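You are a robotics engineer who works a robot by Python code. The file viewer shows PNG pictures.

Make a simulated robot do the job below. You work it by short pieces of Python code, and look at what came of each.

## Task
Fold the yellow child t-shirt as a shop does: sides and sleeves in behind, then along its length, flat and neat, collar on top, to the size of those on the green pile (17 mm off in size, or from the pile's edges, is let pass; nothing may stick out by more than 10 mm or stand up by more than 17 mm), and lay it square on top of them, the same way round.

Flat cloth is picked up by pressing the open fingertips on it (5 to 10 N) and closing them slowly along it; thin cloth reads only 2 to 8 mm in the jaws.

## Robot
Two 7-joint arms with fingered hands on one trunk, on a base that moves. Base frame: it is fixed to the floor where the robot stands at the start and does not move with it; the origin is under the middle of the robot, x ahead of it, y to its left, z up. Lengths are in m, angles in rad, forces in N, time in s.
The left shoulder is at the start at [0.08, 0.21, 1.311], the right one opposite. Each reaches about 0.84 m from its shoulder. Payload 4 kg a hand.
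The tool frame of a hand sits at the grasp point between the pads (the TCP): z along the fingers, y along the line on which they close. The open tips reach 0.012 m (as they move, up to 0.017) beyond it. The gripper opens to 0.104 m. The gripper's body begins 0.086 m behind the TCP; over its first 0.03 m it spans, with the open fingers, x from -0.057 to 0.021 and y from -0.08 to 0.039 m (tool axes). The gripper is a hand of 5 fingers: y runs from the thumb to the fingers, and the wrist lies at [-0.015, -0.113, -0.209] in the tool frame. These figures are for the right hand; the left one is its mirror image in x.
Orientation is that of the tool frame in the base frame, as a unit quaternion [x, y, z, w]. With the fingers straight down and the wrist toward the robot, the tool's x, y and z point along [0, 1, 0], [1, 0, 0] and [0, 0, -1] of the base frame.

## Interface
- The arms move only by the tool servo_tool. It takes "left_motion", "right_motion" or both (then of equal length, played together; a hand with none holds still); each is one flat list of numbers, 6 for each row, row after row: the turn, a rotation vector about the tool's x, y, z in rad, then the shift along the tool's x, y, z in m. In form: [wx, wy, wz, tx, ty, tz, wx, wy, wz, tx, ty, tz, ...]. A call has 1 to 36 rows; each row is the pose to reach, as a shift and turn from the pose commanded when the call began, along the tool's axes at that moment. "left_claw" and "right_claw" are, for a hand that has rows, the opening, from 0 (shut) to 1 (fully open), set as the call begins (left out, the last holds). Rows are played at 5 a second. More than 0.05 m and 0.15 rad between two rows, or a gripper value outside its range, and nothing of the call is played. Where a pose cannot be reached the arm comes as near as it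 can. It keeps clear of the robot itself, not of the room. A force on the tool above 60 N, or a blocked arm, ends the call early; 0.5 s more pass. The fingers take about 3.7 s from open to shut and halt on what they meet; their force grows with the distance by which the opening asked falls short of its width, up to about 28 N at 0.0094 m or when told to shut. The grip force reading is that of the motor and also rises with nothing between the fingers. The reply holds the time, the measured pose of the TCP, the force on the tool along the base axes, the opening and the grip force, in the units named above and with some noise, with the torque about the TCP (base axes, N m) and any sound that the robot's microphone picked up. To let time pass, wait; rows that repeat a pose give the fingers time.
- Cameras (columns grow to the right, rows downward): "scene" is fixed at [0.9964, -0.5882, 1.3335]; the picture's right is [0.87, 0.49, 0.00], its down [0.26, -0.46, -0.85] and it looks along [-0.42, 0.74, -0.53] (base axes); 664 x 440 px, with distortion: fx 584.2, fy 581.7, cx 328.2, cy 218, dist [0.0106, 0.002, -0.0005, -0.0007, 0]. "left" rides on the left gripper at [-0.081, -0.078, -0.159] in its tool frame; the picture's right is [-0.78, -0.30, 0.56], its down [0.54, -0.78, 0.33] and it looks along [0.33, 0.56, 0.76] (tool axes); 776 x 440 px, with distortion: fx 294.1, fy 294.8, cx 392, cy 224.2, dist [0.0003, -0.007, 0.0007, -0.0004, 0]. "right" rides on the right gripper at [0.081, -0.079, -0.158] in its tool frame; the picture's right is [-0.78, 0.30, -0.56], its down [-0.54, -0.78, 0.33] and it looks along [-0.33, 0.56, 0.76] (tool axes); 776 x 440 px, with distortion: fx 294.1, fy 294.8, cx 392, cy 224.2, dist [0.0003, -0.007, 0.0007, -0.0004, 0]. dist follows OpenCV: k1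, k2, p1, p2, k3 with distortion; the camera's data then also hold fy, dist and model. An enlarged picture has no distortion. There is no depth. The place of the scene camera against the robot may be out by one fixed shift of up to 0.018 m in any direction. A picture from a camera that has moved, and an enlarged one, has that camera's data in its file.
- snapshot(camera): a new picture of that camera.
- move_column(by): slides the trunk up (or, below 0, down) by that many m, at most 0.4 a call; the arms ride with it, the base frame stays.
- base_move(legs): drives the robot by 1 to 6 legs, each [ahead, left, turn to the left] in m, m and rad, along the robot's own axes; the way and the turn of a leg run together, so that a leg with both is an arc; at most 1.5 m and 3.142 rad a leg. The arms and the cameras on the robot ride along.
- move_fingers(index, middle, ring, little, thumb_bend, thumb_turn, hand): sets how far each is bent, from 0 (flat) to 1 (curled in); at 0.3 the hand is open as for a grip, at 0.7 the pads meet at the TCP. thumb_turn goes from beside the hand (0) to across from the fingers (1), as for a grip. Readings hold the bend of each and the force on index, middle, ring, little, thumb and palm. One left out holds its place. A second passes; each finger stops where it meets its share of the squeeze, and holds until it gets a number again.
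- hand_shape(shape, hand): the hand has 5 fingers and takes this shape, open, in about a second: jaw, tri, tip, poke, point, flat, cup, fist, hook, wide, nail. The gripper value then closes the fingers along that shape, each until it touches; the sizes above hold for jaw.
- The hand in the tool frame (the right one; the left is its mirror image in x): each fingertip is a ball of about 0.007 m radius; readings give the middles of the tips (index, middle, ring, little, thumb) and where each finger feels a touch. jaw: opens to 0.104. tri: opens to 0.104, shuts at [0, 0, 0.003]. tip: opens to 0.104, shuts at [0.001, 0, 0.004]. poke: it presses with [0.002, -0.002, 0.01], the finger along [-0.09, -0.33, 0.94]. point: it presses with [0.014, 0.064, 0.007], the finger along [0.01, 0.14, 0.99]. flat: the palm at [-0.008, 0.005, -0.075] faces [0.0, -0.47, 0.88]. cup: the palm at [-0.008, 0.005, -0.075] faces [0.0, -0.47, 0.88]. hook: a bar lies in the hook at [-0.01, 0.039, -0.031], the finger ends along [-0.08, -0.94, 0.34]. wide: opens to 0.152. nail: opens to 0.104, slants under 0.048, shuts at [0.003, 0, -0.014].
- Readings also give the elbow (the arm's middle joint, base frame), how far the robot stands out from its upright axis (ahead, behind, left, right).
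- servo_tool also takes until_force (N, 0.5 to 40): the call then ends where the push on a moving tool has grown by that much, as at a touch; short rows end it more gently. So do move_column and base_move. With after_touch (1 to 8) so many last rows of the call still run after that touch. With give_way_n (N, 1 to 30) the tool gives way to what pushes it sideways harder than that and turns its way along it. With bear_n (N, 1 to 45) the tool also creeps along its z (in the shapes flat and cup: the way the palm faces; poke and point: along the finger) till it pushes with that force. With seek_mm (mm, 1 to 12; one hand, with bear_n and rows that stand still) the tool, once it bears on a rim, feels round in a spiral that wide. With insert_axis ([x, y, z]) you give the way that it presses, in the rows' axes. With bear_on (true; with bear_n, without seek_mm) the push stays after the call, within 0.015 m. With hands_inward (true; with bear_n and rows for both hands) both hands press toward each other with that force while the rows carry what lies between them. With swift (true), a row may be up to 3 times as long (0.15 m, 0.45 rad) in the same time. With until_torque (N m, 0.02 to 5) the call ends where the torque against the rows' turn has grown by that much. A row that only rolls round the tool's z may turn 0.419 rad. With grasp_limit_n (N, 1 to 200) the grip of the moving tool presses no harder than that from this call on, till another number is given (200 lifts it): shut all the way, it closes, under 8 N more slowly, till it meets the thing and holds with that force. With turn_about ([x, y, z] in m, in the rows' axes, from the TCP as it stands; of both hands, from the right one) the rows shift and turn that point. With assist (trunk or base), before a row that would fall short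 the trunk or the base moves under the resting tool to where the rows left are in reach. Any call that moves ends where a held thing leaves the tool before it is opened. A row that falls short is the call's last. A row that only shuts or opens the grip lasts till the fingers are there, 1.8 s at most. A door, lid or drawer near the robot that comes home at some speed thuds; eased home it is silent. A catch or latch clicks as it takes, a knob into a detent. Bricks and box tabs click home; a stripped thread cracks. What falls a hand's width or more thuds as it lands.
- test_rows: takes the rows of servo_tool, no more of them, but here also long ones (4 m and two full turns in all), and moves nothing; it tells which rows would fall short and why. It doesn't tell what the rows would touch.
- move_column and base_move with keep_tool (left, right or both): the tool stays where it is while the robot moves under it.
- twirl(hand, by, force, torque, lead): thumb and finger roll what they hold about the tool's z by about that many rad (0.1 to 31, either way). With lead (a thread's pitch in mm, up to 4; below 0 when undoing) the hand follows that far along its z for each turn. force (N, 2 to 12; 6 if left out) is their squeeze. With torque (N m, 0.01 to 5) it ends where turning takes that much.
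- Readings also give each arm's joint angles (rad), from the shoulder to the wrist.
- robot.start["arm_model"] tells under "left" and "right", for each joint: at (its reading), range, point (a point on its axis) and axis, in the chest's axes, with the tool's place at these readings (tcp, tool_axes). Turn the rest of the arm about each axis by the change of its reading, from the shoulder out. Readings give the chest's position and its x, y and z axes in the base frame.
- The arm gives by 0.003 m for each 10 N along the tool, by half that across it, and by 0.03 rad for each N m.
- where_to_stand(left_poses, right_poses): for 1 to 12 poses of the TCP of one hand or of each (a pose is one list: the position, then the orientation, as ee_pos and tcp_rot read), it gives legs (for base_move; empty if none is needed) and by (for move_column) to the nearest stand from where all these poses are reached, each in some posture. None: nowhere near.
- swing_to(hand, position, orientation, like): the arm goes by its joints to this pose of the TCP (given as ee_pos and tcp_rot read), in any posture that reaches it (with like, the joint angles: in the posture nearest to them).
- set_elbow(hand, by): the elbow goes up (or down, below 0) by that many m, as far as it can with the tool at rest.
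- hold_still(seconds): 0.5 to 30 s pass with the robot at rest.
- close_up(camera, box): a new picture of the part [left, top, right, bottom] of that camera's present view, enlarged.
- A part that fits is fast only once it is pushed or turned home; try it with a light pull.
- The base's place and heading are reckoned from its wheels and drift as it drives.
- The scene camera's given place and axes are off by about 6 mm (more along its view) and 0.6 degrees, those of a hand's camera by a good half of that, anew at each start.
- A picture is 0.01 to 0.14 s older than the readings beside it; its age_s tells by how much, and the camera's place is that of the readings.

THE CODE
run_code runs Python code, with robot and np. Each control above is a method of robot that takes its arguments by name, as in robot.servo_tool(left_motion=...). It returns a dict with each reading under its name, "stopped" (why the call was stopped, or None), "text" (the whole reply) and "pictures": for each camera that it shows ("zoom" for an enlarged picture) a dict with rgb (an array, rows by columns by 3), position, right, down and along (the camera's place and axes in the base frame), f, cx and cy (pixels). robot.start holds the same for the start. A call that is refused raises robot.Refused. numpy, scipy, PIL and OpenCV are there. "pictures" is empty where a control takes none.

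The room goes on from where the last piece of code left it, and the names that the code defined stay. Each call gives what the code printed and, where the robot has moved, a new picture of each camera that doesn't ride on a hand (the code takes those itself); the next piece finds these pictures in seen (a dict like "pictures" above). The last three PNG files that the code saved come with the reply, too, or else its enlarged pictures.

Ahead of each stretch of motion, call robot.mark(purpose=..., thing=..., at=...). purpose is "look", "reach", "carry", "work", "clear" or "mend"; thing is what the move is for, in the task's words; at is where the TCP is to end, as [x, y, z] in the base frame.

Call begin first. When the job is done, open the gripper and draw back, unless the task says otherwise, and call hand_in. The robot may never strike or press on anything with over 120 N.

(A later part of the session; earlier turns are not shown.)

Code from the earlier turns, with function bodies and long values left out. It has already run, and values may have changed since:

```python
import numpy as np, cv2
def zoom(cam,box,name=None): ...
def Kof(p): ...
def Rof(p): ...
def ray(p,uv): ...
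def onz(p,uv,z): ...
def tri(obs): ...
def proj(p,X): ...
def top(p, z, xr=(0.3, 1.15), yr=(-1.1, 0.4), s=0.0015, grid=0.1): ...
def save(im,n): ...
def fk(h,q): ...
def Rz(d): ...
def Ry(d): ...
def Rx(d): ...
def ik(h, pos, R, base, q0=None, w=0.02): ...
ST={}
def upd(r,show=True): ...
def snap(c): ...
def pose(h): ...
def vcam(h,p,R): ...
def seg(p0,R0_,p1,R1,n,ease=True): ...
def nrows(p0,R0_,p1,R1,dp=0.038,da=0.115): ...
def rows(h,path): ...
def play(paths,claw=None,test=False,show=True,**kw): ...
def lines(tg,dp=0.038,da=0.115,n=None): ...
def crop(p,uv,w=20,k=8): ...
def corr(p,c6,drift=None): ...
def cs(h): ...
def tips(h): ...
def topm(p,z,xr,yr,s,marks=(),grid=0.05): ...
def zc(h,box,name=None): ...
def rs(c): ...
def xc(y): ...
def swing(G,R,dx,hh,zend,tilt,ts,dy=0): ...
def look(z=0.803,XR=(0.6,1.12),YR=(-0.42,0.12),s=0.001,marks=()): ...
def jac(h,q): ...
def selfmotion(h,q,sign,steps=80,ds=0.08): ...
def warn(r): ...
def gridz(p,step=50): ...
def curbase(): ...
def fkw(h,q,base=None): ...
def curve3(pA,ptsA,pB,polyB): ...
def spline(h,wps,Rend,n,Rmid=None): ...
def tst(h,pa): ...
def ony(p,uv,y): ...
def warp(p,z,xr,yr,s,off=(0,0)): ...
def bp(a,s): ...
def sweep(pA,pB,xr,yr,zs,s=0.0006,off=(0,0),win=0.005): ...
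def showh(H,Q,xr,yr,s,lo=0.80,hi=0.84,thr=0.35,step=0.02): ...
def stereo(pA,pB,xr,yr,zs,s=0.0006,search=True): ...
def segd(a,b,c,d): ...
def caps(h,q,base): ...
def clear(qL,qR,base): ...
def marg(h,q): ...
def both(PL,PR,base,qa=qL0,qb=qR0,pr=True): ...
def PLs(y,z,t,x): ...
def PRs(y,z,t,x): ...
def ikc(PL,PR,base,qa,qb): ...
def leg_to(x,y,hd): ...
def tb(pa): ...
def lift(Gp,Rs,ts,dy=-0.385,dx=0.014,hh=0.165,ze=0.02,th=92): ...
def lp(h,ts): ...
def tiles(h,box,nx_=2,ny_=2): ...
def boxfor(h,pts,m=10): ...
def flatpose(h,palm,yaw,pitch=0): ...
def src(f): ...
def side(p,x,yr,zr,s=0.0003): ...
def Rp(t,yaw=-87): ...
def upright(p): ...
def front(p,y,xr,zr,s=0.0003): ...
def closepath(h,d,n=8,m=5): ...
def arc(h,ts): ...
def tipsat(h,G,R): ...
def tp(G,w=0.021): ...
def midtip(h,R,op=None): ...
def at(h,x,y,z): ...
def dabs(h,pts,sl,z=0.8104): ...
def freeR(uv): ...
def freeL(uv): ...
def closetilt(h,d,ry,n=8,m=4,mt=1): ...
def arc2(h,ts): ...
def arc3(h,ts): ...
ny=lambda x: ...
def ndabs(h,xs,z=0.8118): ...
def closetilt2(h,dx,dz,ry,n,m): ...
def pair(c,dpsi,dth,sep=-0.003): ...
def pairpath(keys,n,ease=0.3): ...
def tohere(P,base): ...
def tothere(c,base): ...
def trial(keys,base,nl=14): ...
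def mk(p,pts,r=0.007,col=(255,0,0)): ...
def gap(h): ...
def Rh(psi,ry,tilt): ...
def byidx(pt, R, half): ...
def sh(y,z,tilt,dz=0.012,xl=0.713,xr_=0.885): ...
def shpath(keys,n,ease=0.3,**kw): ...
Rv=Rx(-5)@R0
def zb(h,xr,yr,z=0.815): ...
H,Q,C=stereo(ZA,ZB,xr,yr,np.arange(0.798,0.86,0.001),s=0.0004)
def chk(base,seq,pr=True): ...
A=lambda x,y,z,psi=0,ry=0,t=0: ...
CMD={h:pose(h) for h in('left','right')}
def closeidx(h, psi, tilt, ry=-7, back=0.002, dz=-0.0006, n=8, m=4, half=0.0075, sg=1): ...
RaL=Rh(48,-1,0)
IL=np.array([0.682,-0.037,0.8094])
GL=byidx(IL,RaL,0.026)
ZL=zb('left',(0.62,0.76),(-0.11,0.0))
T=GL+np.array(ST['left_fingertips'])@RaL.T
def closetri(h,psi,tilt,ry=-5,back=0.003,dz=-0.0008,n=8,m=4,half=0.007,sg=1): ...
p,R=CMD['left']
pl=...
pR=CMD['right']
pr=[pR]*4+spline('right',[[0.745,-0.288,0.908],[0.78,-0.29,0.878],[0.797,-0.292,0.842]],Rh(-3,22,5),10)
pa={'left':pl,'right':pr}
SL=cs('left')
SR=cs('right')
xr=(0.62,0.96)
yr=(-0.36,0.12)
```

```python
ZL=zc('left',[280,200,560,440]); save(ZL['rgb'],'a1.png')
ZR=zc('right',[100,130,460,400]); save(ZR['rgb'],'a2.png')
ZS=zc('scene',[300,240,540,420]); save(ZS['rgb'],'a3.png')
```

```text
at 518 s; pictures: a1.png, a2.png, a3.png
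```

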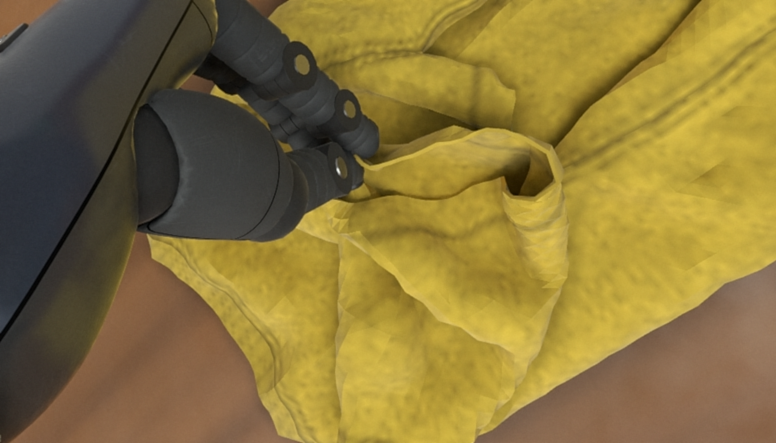

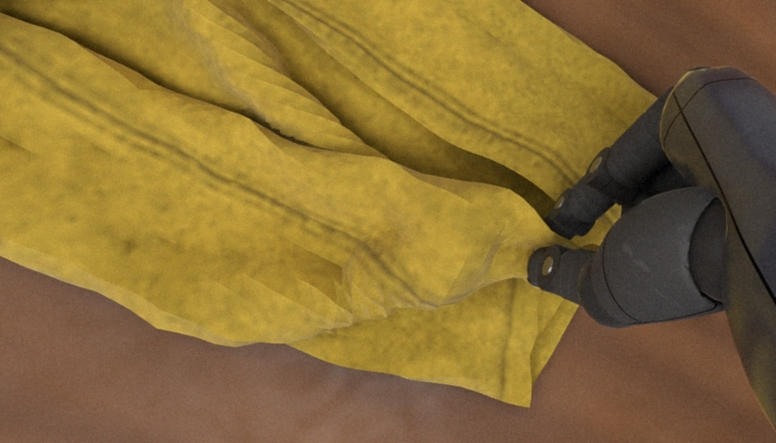

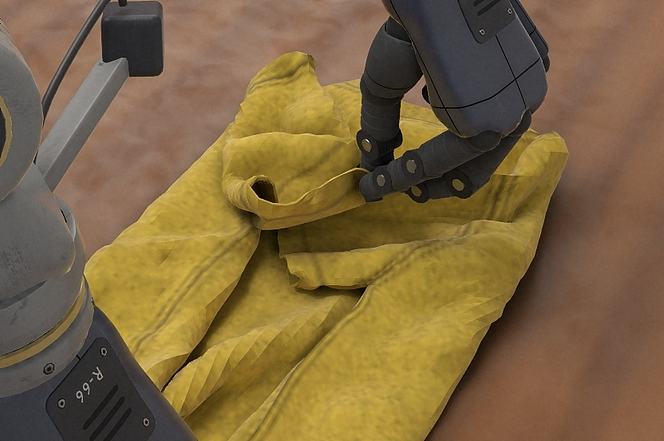

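```python
pa={'left':spline('left',[[0.848,-0.032,0.851],[0.860,-0.03,0.842]],Rh(-18,28,0),5),'right':spline('right',[[0.808,-0.298,0.852],[0.826,-0.301,0.838]],Rh(-3,28,5),5)}
r=play(pa)
ZL=zc('left',[280,200,560,440]); save(ZL['rgb'],'a1.png')
ZR=zc('right',[100,160,460,430]); save(ZR['rgb'],'a2.png')
SL=cs('left'); SR=cs('right')
xr=(0.66,0.94); yr=(-0.36,0.12)
save(np.vstack([top(SL,0.81,xr,yr,0.0007,0.05),top(SR,0.81,xr,yr,0.0007,0.05)]),'a3.png')
```

```text
t 519.5 stopped: None
  left [0.8605, -0.0302, 0.8419] F [-2.0, 0.5, 1.4] open 0.0 grip 11.8 elbow [0.616, 0.154, 1.129] ff [0.1, 0.0, 0.1, 0.0, 0.0, 0.1]
  right [0.8261, -0.3003, 0.8379] F [-0.3, 0.6, -0.4] open 0.0 grip 10.5 elbow [0.586, -0.519, 1.125] ff [0.1, 0.0, 0.0, 0.0, 0.0, 0.1]
   left off target [ 0.0005 -0.0002 -0.0001] 0.008
   right off target [ 0.0001  0.0007 -0.0001] 0.005
at 520 s; pictures: scene, a1.png, a2.png, a3.png
```

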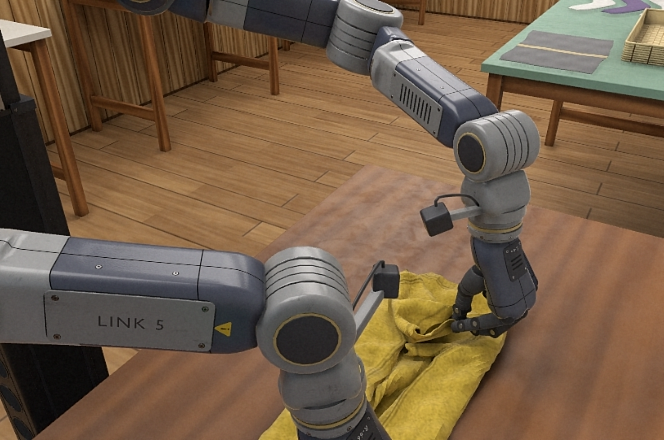

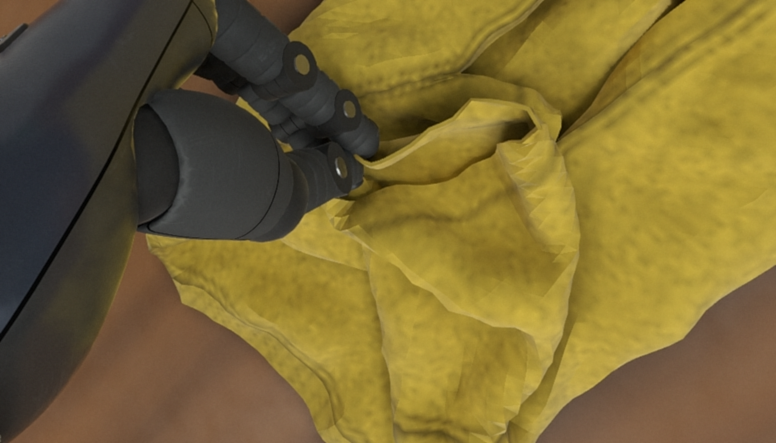

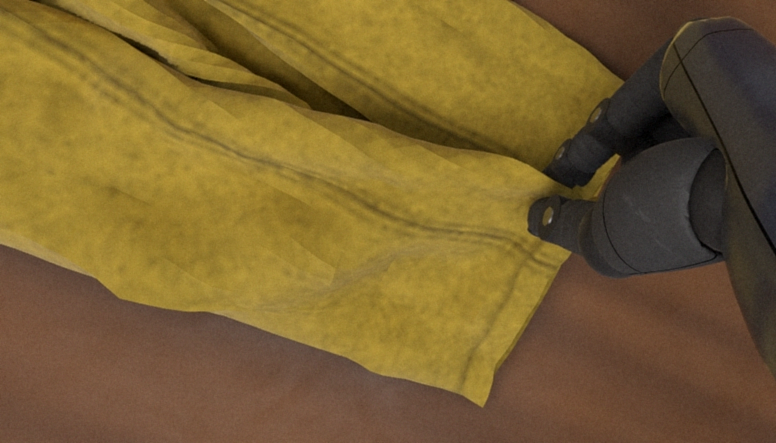

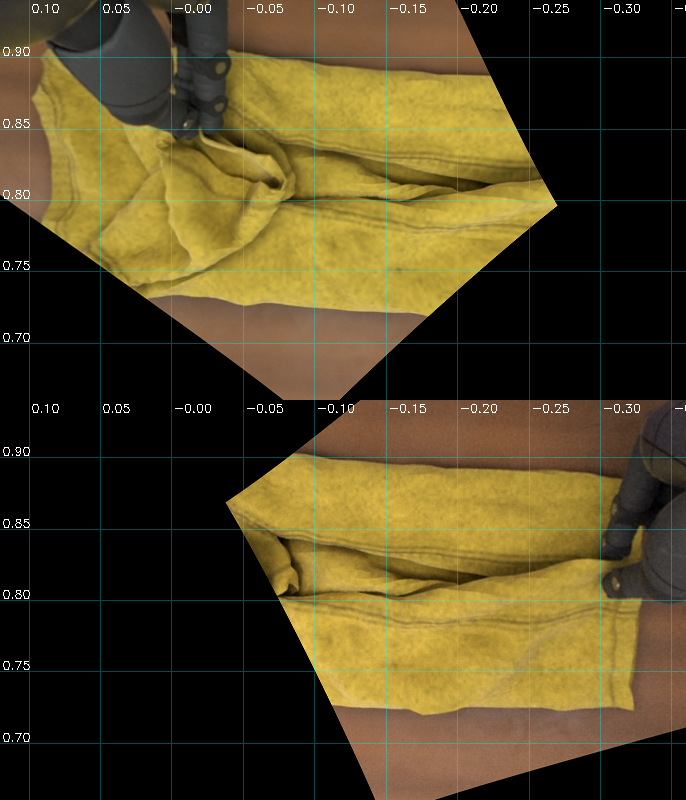

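```python
pa=lines({'left':(np.array([0.862,-0.029,0.828]),Rh(-18,32,0)),'right':(np.array([0.818,-0.302,0.820]),Rh(-3,32,5))},n=3)
r=play(pa,show=False)
robot.mark(purpose='clear',thing='yellow t-shirt near side',at=[0.85,-0.30,0.90])
out={}
for h in ('left','right'):
    p,R=CMD[h]
    out[h]=[(p,R),(p+np.array([0.003,0,0.002]),R),(p+np.array([0.012,0,0.006]),R),(p+np.array([0.026,0,0.016]),R),(p+np.array([0.034,0,0.036]),R)]
sv=dict(CMD)
for h in out: CMD[h]=out[h][-1]
out['left']+=spline('left',[[0.86,0.02,0.93],[0.72,0.13,0.98]],Rv,8)
out['right']+=spline('right',[[0.87,-0.30,0.90],[0.90,-0.31,0.93]],Rh(0,0,5),8)
CMD.update(sv); print(tb(out))
r=play(out,claw={'left':0.22,'right':0.22})
SL=cs('left'); SR=cs('right'); ZS=zc('scene',[260,230,540,440])
xr=(0.66,0.96); yr=(-0.36,0.12)
ZA=zb('left',(0.70,0.93),(-0.33,0.10))
save(top(ZA,0.812,xr,yr,0.0005,0.05),'a1.png'); save(ZS['rgb'],'a2.png'); save(SR['rgb'],'a3.png')
```

```text
every row is in reach
left fingertips at the last pose, as now bent (base frame): [[0.719, 0.121, 0.977], [0.723, 0.14, 0.973], [0.715, 0.162, 1.043], [0.713, 0.174, 1.046], [0.714, 0.131, 0.976]]
right fingertips at the last pose, as now bent (base frame): [[0.904, -0.306, 0.927], [0.898, -0.324, 0.988], [0.896, -0.34, 0.994], [0.894, -0.353, 0.998], [0.89, -0.308, 0.927]]
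t 524.8 stopped: None
  left [0.719, 0.131, 0.9794] F [-1.5, -0.3, 1.5] open 0.0222 grip 0.0 elbow [0.348, 0.318, 1.141] ff [0.0, 0.1, 0.1, 0.1, 0.1, 0.1]
  right [0.8999, -0.3089, 0.9305] F [1.0, 0.9, -0.6] open 0.0234 grip 0.1 elbow [0.575, -0.558, 1.164] ff [0.0, 0.0, 0.0, 0.0, 0.0, 0.1]
   left off target [-0.001   0.001  -0.0006] 0.007
   right off target [-0.0001  0.0011  0.0005] 0.005
at 525 s; pictures: scene, a1.png, a2.png, a3.png
```

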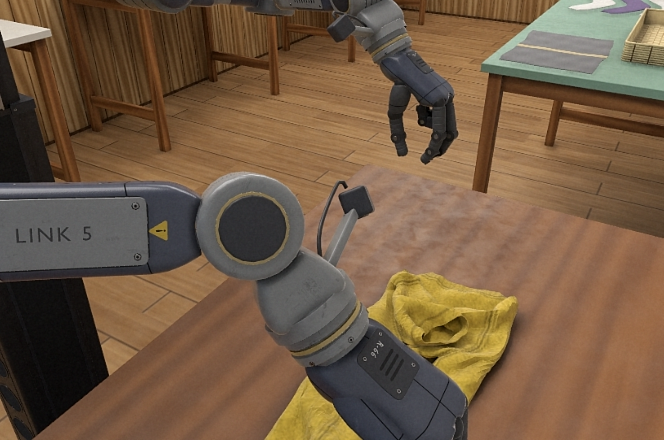

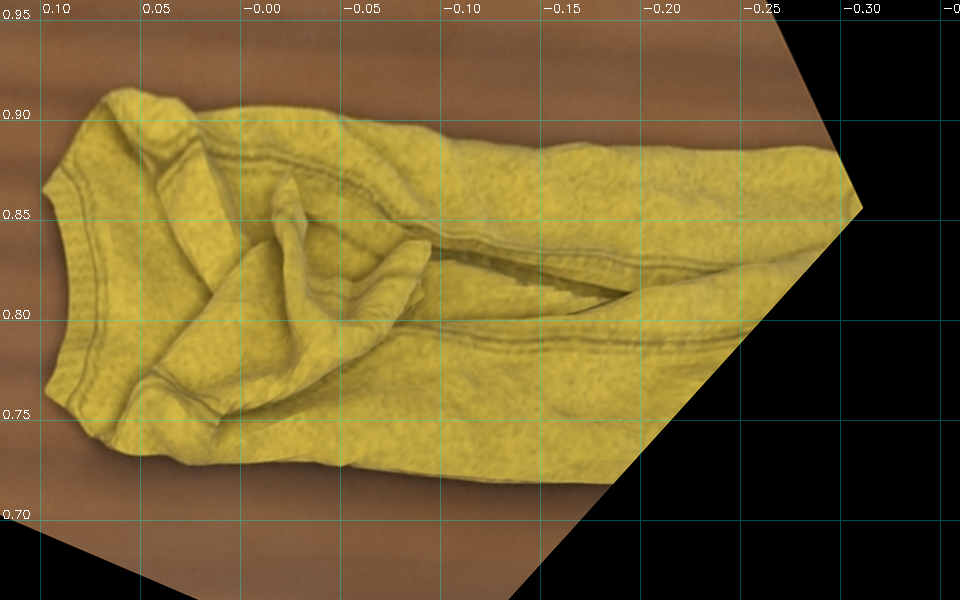

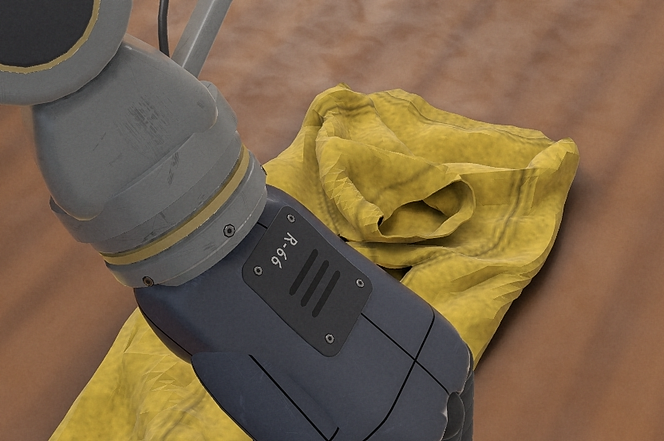

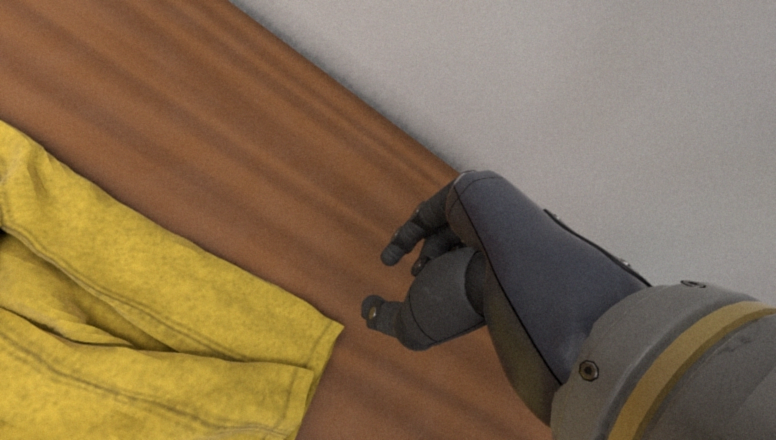

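```python
xr=(0.71,0.93); yr=(-0.12,0.11)
ZA=zb('left',xr,yr,0.82)
robot.mark(purpose='reach',thing='yellow t-shirt near sleeve',at=[0.80,-0.04,0.84])
r=play(lines({'left':(np.array([0.785,0.125,0.96]),Rv)},n=3),show=False)
ZB=zb('left',xr,yr,0.82)
H,Q,C=stereo(ZA,ZB,xr,yr,np.arange(0.798,0.87,0.001),s=0.0004)
save(np.hstack([showh(H,Q,xr,yr,0.0004,hi=0.86,step=0.02),top(ZB,0.825,xr,yr,0.0004,0.02)]),'a1.png')
save(ZB['rgb'],'a2.png')
ZS=zc('scene',[360,255,530,385]); save(ZS['rgb'],'a3.png')
```

```text
Traceback (most recent call last):
  File "code250", line 6, in <module>
    H,Q,C=stereo(ZA,ZB,xr,yr,np.arange(0.798,0.87,0.001),s=0.0004)
          ~~~~~~^^^^^^^^^^^^^^^^^^^^^^^^^^^^^^^^^^^^^^^^^^^^^^^^^^
  File "code69", line 38, in stereo
    C=sweep(pA,pB,xr,yr,zs[::1],0.001,n*o); sc.append((np.mean(np.maximum(C.max(0),0)**3),o))
  File "code69", line 18, in sweep
    A=bp(A,s);B=bp(B,s);m=mA*mB
  File "code69", line 13, in bp
    a=G(a,0.0006/s)-G(a,0.003/s); return a/np.sqrt(G(a*a,0.005/s)+1e-5)
      ~^^^^^^^^^^^^
TypeError: 'numpy.ndarray' object is not callable
at 526 s; pictures: scene, 969_zoom.png, 972_zoom.png
```

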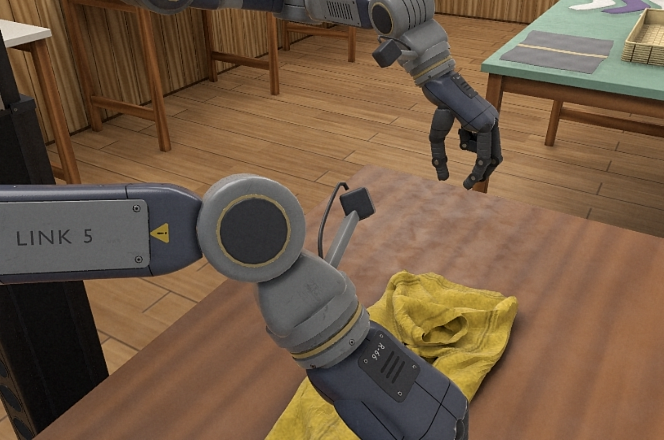

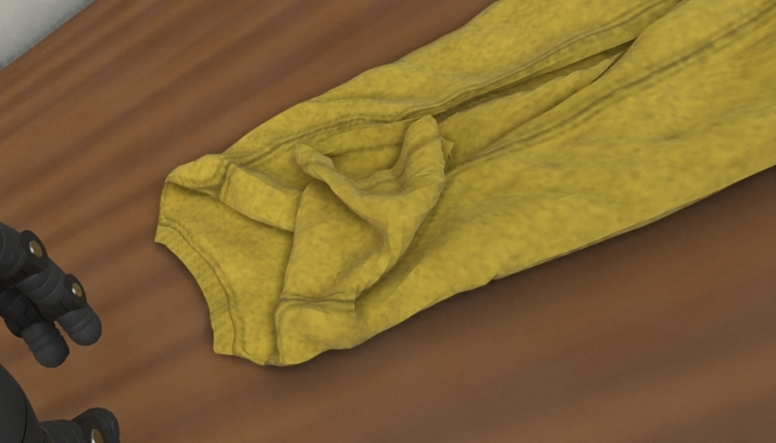

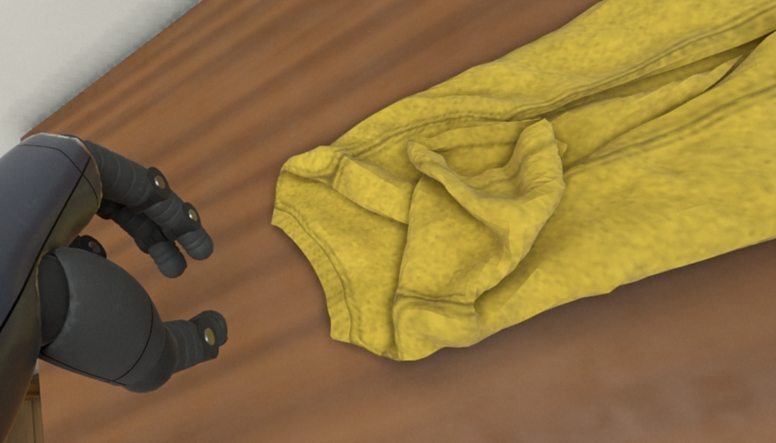

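```python
def G(a,s): return cv2.GaussianBlur(a,(0,0),s)
H,Q,C=stereo(ZA,ZB,xr,yr,np.arange(0.798,0.87,0.001),s=0.0004)
save(np.hstack([showh(H,Q,xr,yr,0.0004,hi=0.86,step=0.02),top(ZB,0.825,xr,yr,0.0004,0.02)]),'a1.png')
ZS=zc('scene',[360,255,530,385]); save(ZS['rgb'],'a3.png')
```

```text
offset -0.001 [0.208 0.239 0.302 0.465 0.684 0.595 0.387 0.287 0.243 0.219 0.203] dv 0.19054878244111062
at 526 s; pictures: a1.png, a3.png
```

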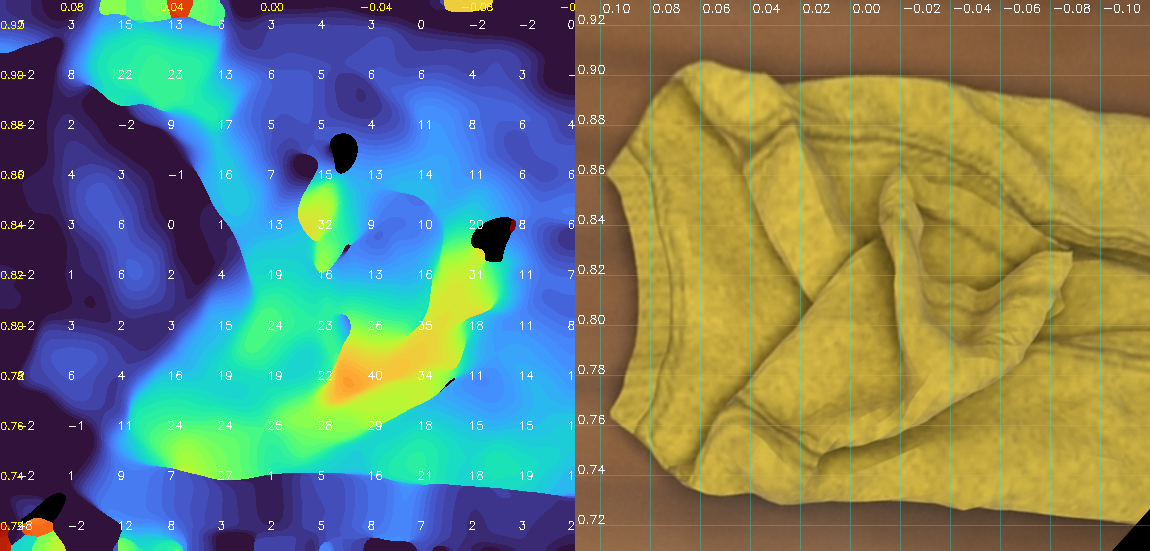

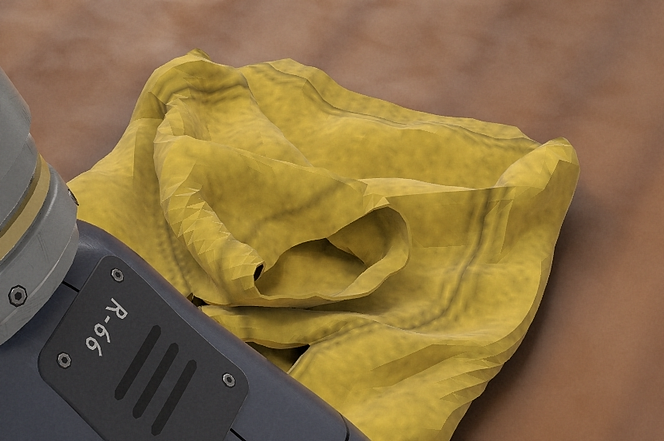

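```python
Rs_=Rh(-12,3,0)
Is=np.array([0.833,-0.046,0.8185]); Gs=byidx(Is,Rs_,0.021)
pa={'left':spline('left',[[0.80,0.02,0.92],Gs+np.array([0,0.004,0.045]),Gs+np.array([0,0,0.018]),Gs],Rs_,11)}
r=play(pa,claw={'left':0.27})
print(np.round(tips('left')[[0,1,4]],4))
save(zc('left',[300,190,540,400])['rgb'],'a1.png')
r=play({'left':closetri('left',-12,0,ry=0,back=0.003,dz=-0.001,n=6,m=3)},claw={'left':0.0},grasp_limit_n=10)
print(ST['left_fingertips'])
save(zc('left',[300,190,540,400])['rgb'],'a2.png')
save(zc('scene',[360,255,530,385])['rgb'],'a3.png')
```

```text
t 528.6 stopped: None
  left [0.8133, -0.042, 0.8231] F [-1.3, 0.1, 2.3] open 0.0261 grip 0.0 elbow [0.533, 0.232, 1.08] ff [0.0, 0.0, 0.0, 0.0, 0.0, 0.1]
  right [0.9003, -0.3097, 0.9294] F [0.5, 0.6, 1.1] open 0.0234 grip 0.0 elbow [0.574, -0.558, 1.163] ff [0.1, 0.0, 0.1, 0.0, 0.0, 0.0]
   left off target [ 0.0006 -0.0003 -0.0005] 0.01
[[ 0.8326 -0.0549  0.8186]
 [ 0.8368 -0.0393  0.8179]
 [ 0.7913 -0.0385  0.8221]]
t 530.2 stopped: None
  left [0.8248, -0.0449, 0.8232] F [-2.8, 0.0, 2.4] open 0.0 grip 10.3 elbow [0.534, 0.228, 1.075] ff [0.0, 0.1, 0.1, 0.0, 0.1, 0.1]
  right [0.9003, -0.3097, 0.9299] F [0.8, 0.6, 1.2] open 0.0234 grip 0.0 elbow [0.574, -0.558, 1.164] ff [0.0, 0.0, 0.0, 0.1, 0.0, 0.1]
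   left off target [-0.0001  0.0001  0.0011] 0.008
[[-0.009, 0.004, 0.0046], [0.0074, 0.0055, 0.0048], [0.0249, -0.0064, -0.0555], [0.0362, -0.0077, -0.0619], [0.0011, -0.0085, 0.004]]
at 530 s; pictures: scene, a1.png, a2.png, a3.png
```

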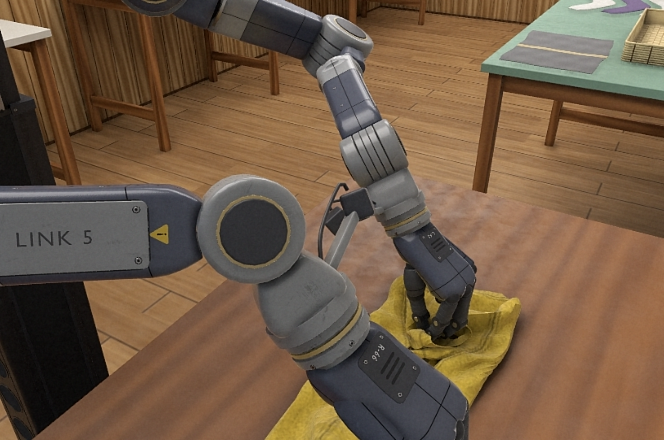

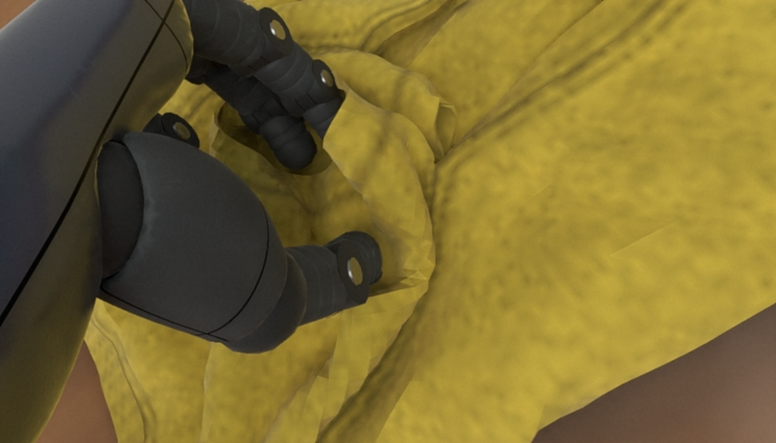

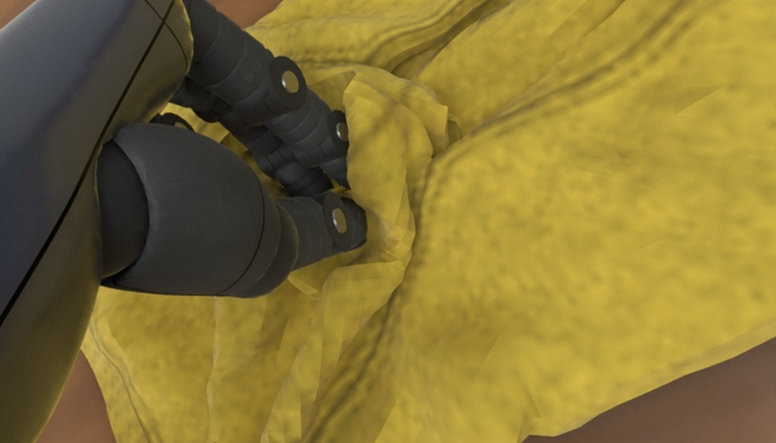

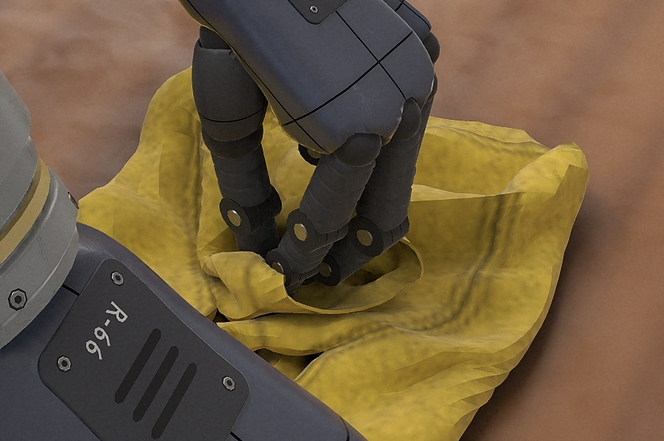

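```python
robot.mark(purpose='work',thing='yellow t-shirt near sleeve',at=[0.858,-0.036,0.83])
pa={'left':spline('left',[[0.836,-0.042,0.84],[0.858,-0.036,0.834]],Rh(-15,28,0),5)}
r=play(pa)
print(ST['left_fingertips'])
Z=zc('left',[280,190,560,440]); save(Z['rgb'],'a2.png')
save(top(cs('left'),0.815,(0.70,0.94),(-0.16,0.12),0.0004,0.02),'a1.png')
save(zc('scene',[360,255,530,385])['rgb'],'a3.png')
```

```text
t 531.9 stopped: None
  left [0.8582, -0.036, 0.8343] F [-2.3, -0.5, 0.6] open 0.0 grip 9.6 elbow [0.615, 0.153, 1.123] ff [0.0, 0.1, 0.0, 0.0, 0.1, 0.1]
  right [0.9, -0.3097, 0.93] F [0.8, 0.3, 0.1] open 0.0234 grip 0.1 elbow [0.574, -0.559, 1.164] ff [0.0, 0.0, 0.0, 0.0, 0.0, 0.0]
   left off target [0.0002 0.     0.0003] 0.007
[[-0.0089, 0.0035, 0.0042], [0.0074, 0.0055, 0.0048], [0.0242, -0.0044, -0.065], [0.0371, -0.0063, -0.069], [0.0011, -0.0085, 0.004]]
at 532 s; pictures: scene, a2.png, a1.png, a3.png
```

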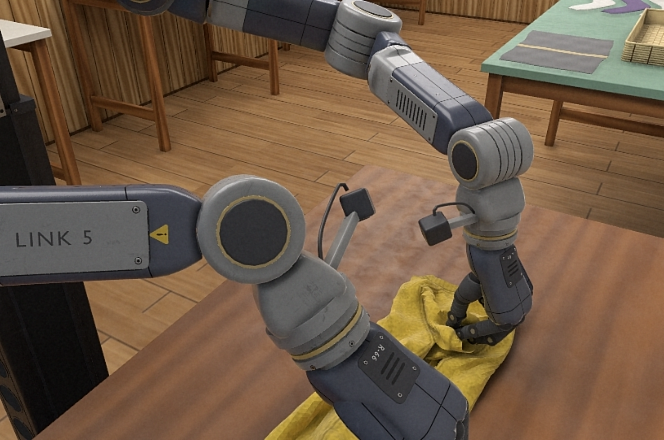

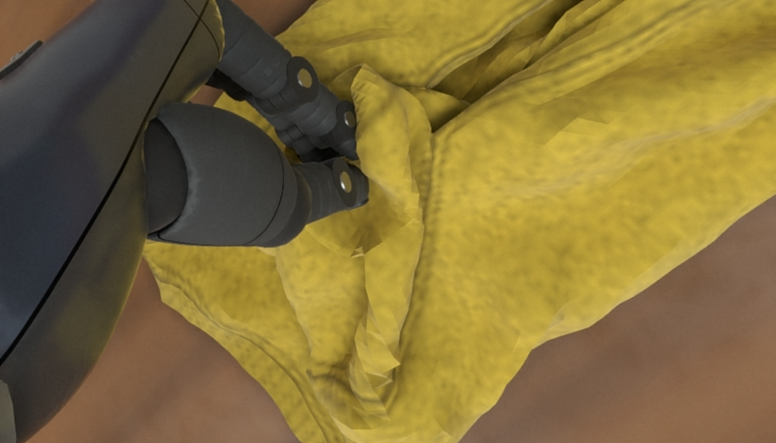

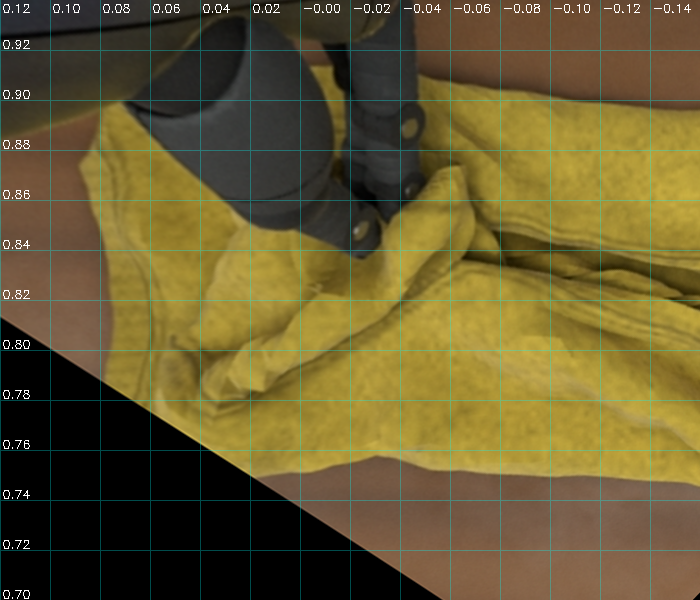

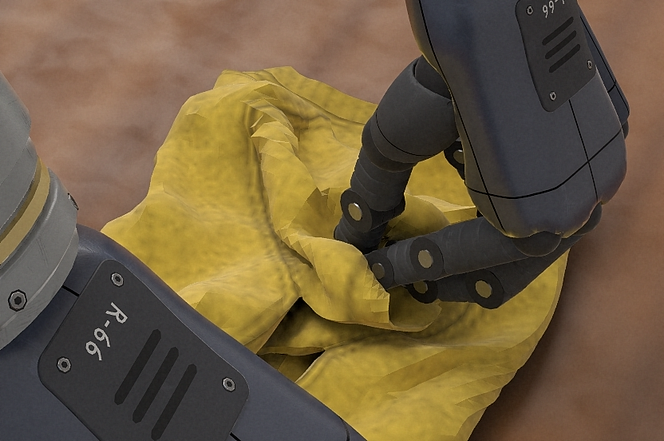

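```python
robot.mark(purpose='mend',thing='yellow t-shirt near sleeve',at=[0.825,-0.04,0.826])
pa={'left':spline('left',[[0.842,-0.038,0.832],[0.822,-0.041,0.828]],Rh(-15,8,0),4)}
r=play(pa,show=False)
p,R=CMD['left']
pa={'left':[(p,R),(p+np.array([0,0.001,0.004]),R),(p+np.array([0.002,0.004,0.02]),R),(p+np.array([0.0,0.012,0.045]),R),(p+np.array([-0.01,0.03,0.07]),Rh(-10,4,0)),(p+np.array([-0.02,0.05,0.085]),Rh(-5,0,-3))]}
r=play(pa,claw={'left':0.2})
xr=(0.71,0.93); yr=(-0.12,0.11)
ZA=zb('left',xr,(-0.14,0.03),0.82); save(ZA['rgb'],'a2.png')
save(top(cs('left'),0.815,(0.70,0.94),(-0.2,0.12),0.0004,0.02),'a1.png')
ZS=zc('scene',[360,255,530,385]); save(ZS['rgb'],'a3.png')
```

```text
t 535.8 stopped: None
  left [0.8021, 0.0093, 0.9129] F [-1.6, -1.0, 0.8] open 0.0215 grip 0.1 elbow [0.496, 0.275, 1.117] ff [0.0, 0.0, 0.1, 0.1, 0.0, 0.0]
  right [0.9002, -0.3094, 0.93] F [-0.7, 0.0, 1.1] open 0.0234 grip 0.1 elbow [0.574, -0.558, 1.164] ff [0.1, 0.0, 0.0, 0.0, 0.0, 0.1]
   left off target [0.0003 0.0003 0.0003] 0.008
at 536 s; pictures: scene, a2.png, a1.png, a3.png
```

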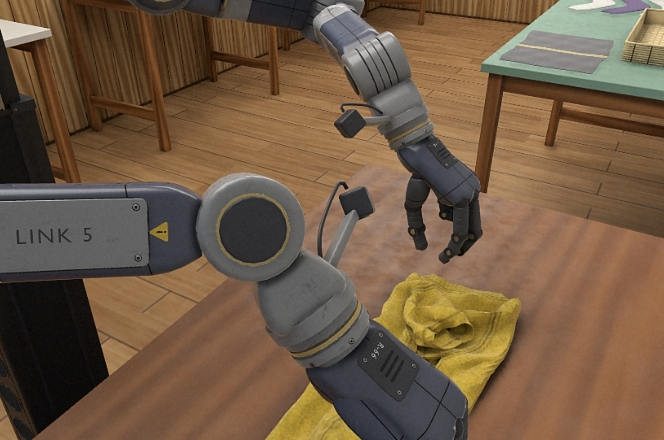

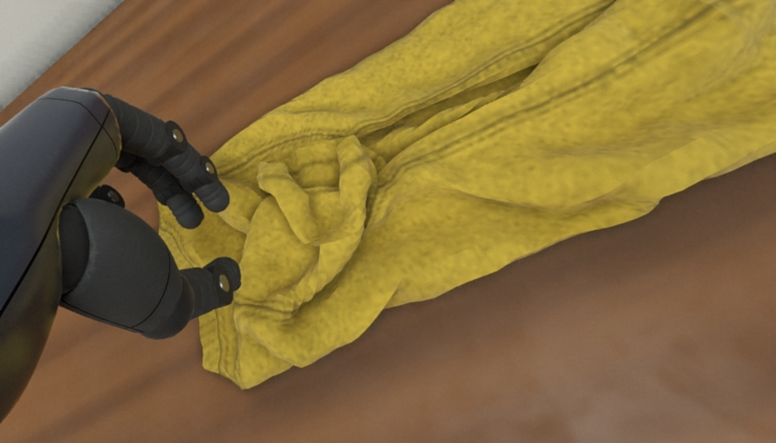

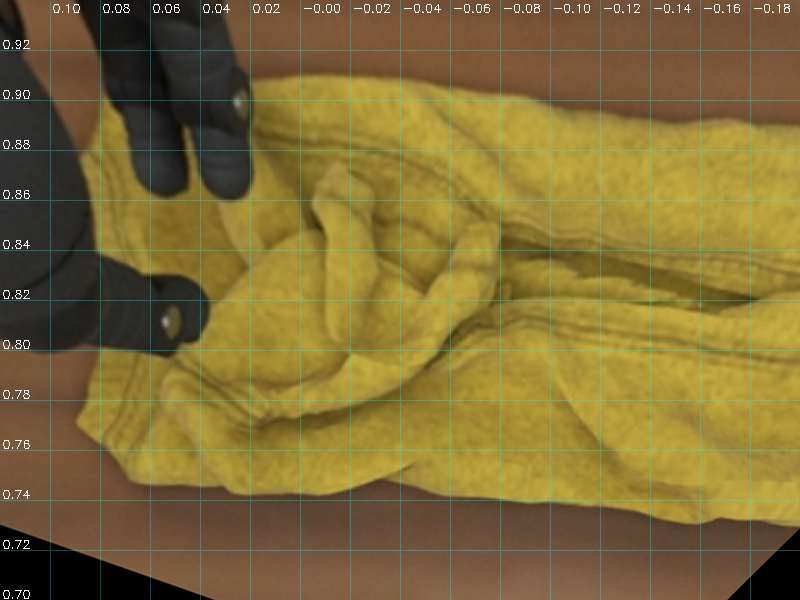

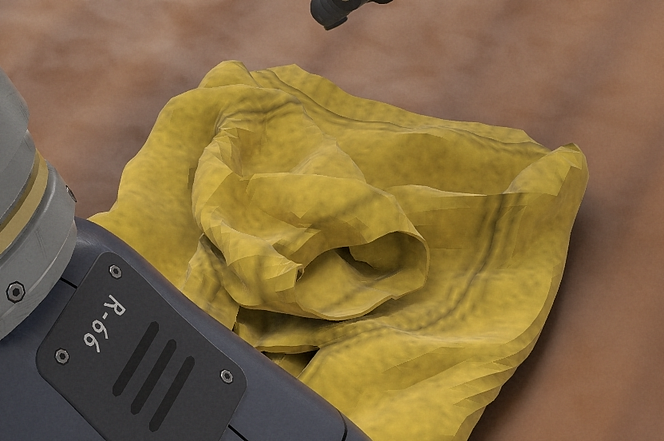

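```python
Z2=zb('left',(0.78,0.89),(-0.09,0.0),0.83); save(Z2['rgb'],'a1.png')
print(tri([(ZA,(349,137)),(ZS,(302,268))]), tri([(ZA,(272,162)),(ZS,(420,236))]))
SR=cs('right'); save(zc('right',[0,100,260,330])['rgb'],'a2.png')
```

```text
(array([ 0.8392, -0.0725,  0.8426]), [0.0038, 0.0038]) (array([ 0.8665, -0.0208,  0.828 ]), [0.0055, 0.0055])
at 536 s; pictures: a1.png, a2.png
```

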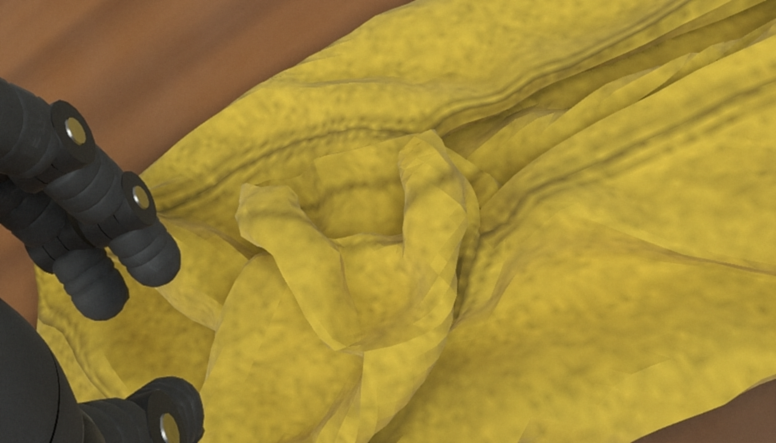

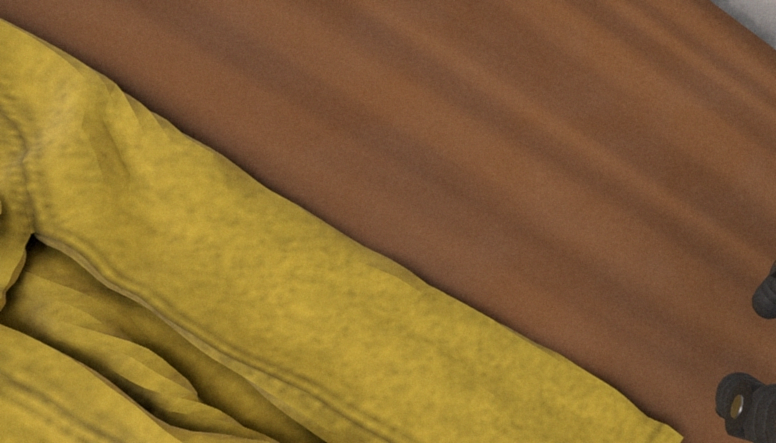

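```python
Rs_=Rh(52,0,0); Gs=np.array([0.827,-0.063,0.8335])
pa={'left':spline('left',[[0.82,-0.04,0.895],Gs+np.array([0,0,0.03]),Gs],Rs_,10)}
ext=seg(Gs,Rs_,np.array([0.865,0.005,0.83]),Rh(60,22,0),4)
print(tb({'left':pa['left']+ext}))
r=play(pa,claw={'left':0.26})
print(np.round(tips('left')[[0,1,4]],4))
save(zc('left',[300,190,540,400])['rgb'],'a1.png')
save(zc('scene',[360,255,530,385])['rgb'],'a3.png')
```

```text
every row is in reach
left fingertips at the last pose, as now bent (base frame): [[0.881, 0.013, 0.819], [0.865, 0.022, 0.819], [0.851, 0.029, 0.883], [0.841, 0.035, 0.891], [0.856, -0.012, 0.834]]
t 538.1 stopped: None
  left [0.8273, -0.064, 0.8331] F [-1.9, 0.2, 2.5] open 0.0265 grip 0.1 elbow [0.599, 0.12, 1.06] ff [0.0, 0.0, 0.1, 0.0, 0.0, 0.0]
  right [0.9005, -0.3102, 0.9299] F [-0.4, 0.6, 0.7] open 0.0234 grip 0.0 elbow [0.574, -0.559, 1.164] ff [0.0, 0.0, 0.0, 0.1, 0.0, 0.1]
   left off target [ 0.0003 -0.001  -0.0004] 0.006
[[ 0.8474 -0.0529  0.8286]
 [ 0.8331 -0.0417  0.8292]
 [ 0.8141 -0.0805  0.8301]]
at 538 s; pictures: scene, a1.png, a3.png
```

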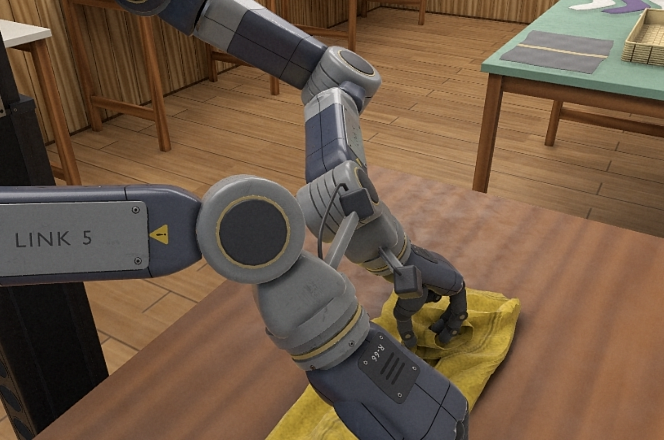

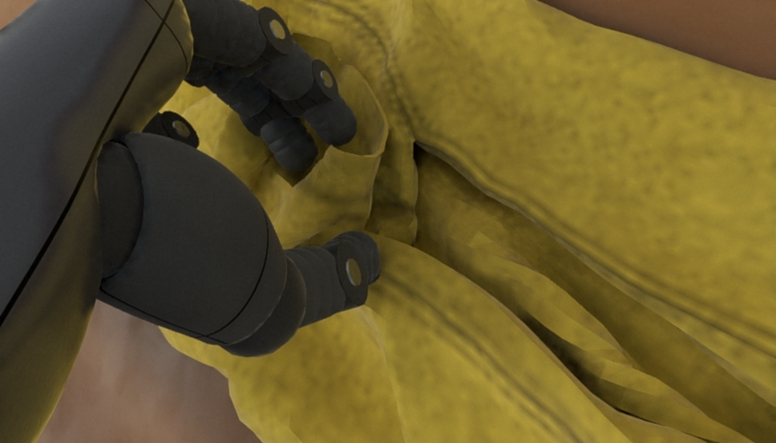

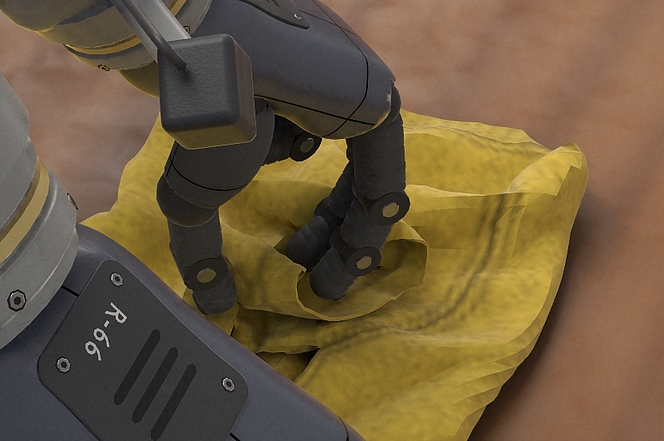

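```python
r=play({'left':closepath('left',[-0.002,0.007,0.001],n=6,m=2)},claw={'left':0.0},grasp_limit_n=10)
print(ST['left_fingertips'])
robot.mark(purpose='work',thing='yellow t-shirt near sleeve',at=[0.86,0.005,0.84])
pa={'left':spline('left',[[0.828,-0.045,0.862],[0.84,-0.015,0.874],[0.853,0.008,0.856]],Rh(58,10,0),7)}
r=play(pa)
print(ST['left_fingertips'])
save(zc('left',[240,150,560,440])['rgb'],'a1.png')
save(top(cs('left'),0.815,(0.70,0.94),(-0.16,0.12),0.0004,0.02),'a2.png')
save(zc('scene',[360,255,530,385])['rgb'],'a3.png')
```

```text
t 539.7 stopped: None
  left [0.8253, -0.0564, 0.8338] F [-2.1, -1.3, 2.6] open 0.0 grip 9.6 elbow [0.596, 0.127, 1.059] ff [0.0, 0.0, 0.0, 0.0, 0.1, 0.0]
  right [0.9003, -0.31, 0.9298] F [-0.4, 0.6, 0.7] open 0.0234 grip 0.0 elbow [0.574, -0.559, 1.164] ff [0.0, 0.0, 0.1, 0.0, 0.0, 0.0]
   left off target [ 0.      0.0006 -0.0003] 0.003
[[-0.0102, 0.0019, 0.0041], [0.0079, 0.0045, 0.0062], [0.0254, -0.0075, -0.0564], [0.0371, -0.0083, -0.0617], [-0.0005, -0.0096, 0.0047]]
t 542.0 stopped: None
  left [0.8526, 0.009, 0.8558] F [-2.5, -2.2, 1.3] open 0.0 grip 9.7 elbow [0.585, 0.165, 1.073] ff [0.1, 0.0, 0.0, 0.0, 0.0, 0.0]
  right [0.9002, -0.3098, 0.9299] F [-0.6, 0.4, 0.7] open 0.0234 grip 0.0 elbow [0.574, -0.558, 1.165] ff [0.0, 0.1, 0.0, 0.0, 0.0, 0.0]
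   left off target [-0.0004  0.001  -0.0002] 0.008
[[-0.0094, 0.001, 0.0041], [0.0088, 0.0028, 0.0063], [0.0247, -0.0044, -0.0663], [0.0366, -0.0053, -0.0714], [0.001, -0.0082, 0.0047]]
at 542 s; pictures: scene, a1.png, a2.png, a3.png
```

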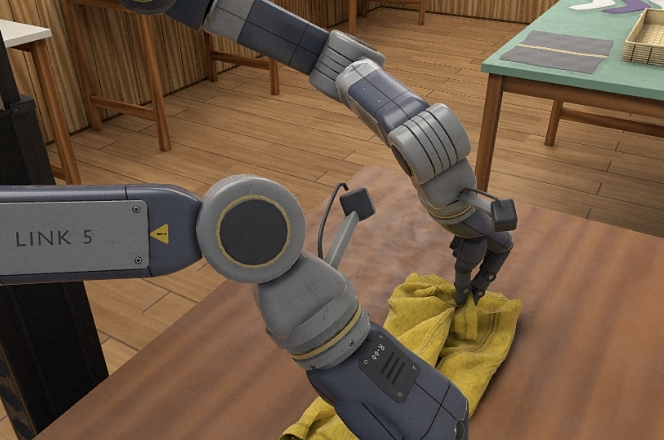

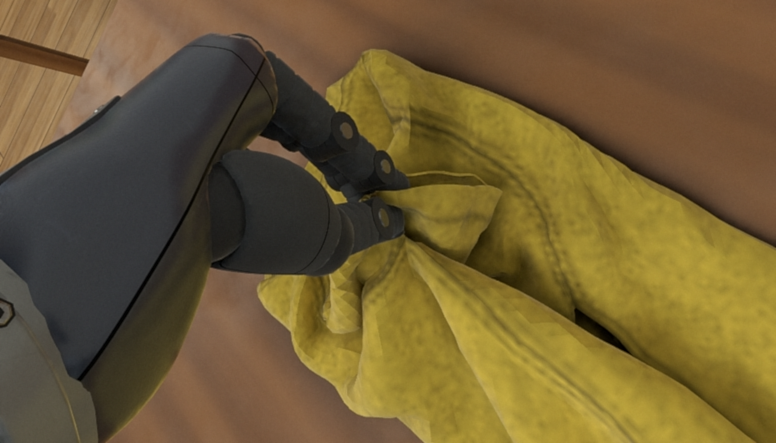

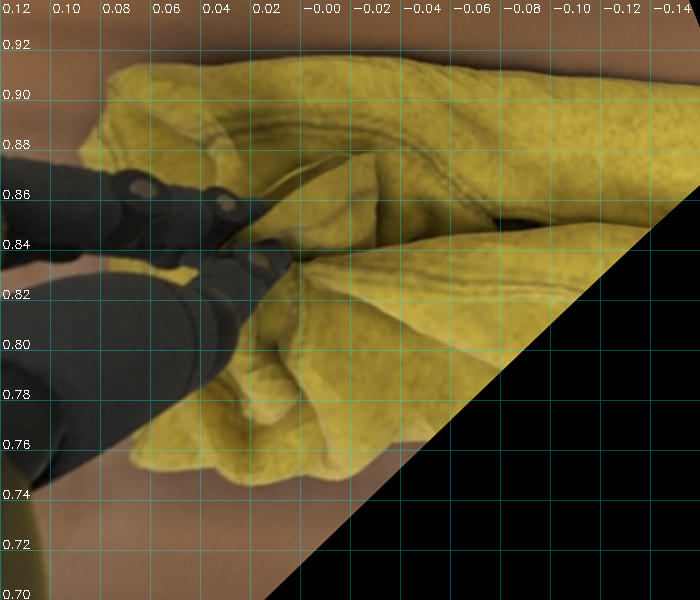

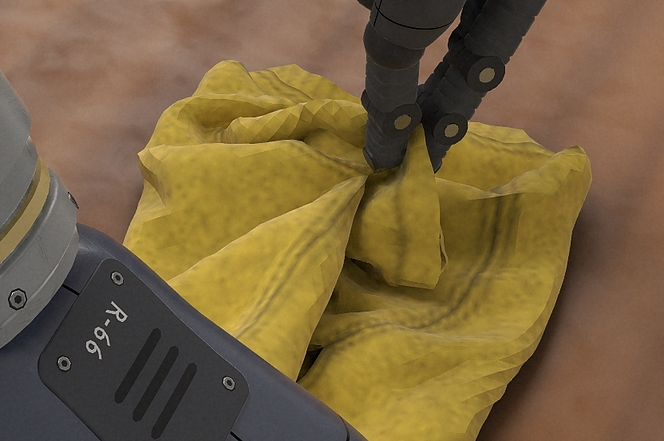

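```python
SR=cs('right'); save(SR['rgb'],'a1.png')
save(top(SR,0.812,(0.70,0.94),(-0.36,-0.05),0.0005,0.02),'a2.png')
```

```text
at 542 s; pictures: a1.png, a2.png
```

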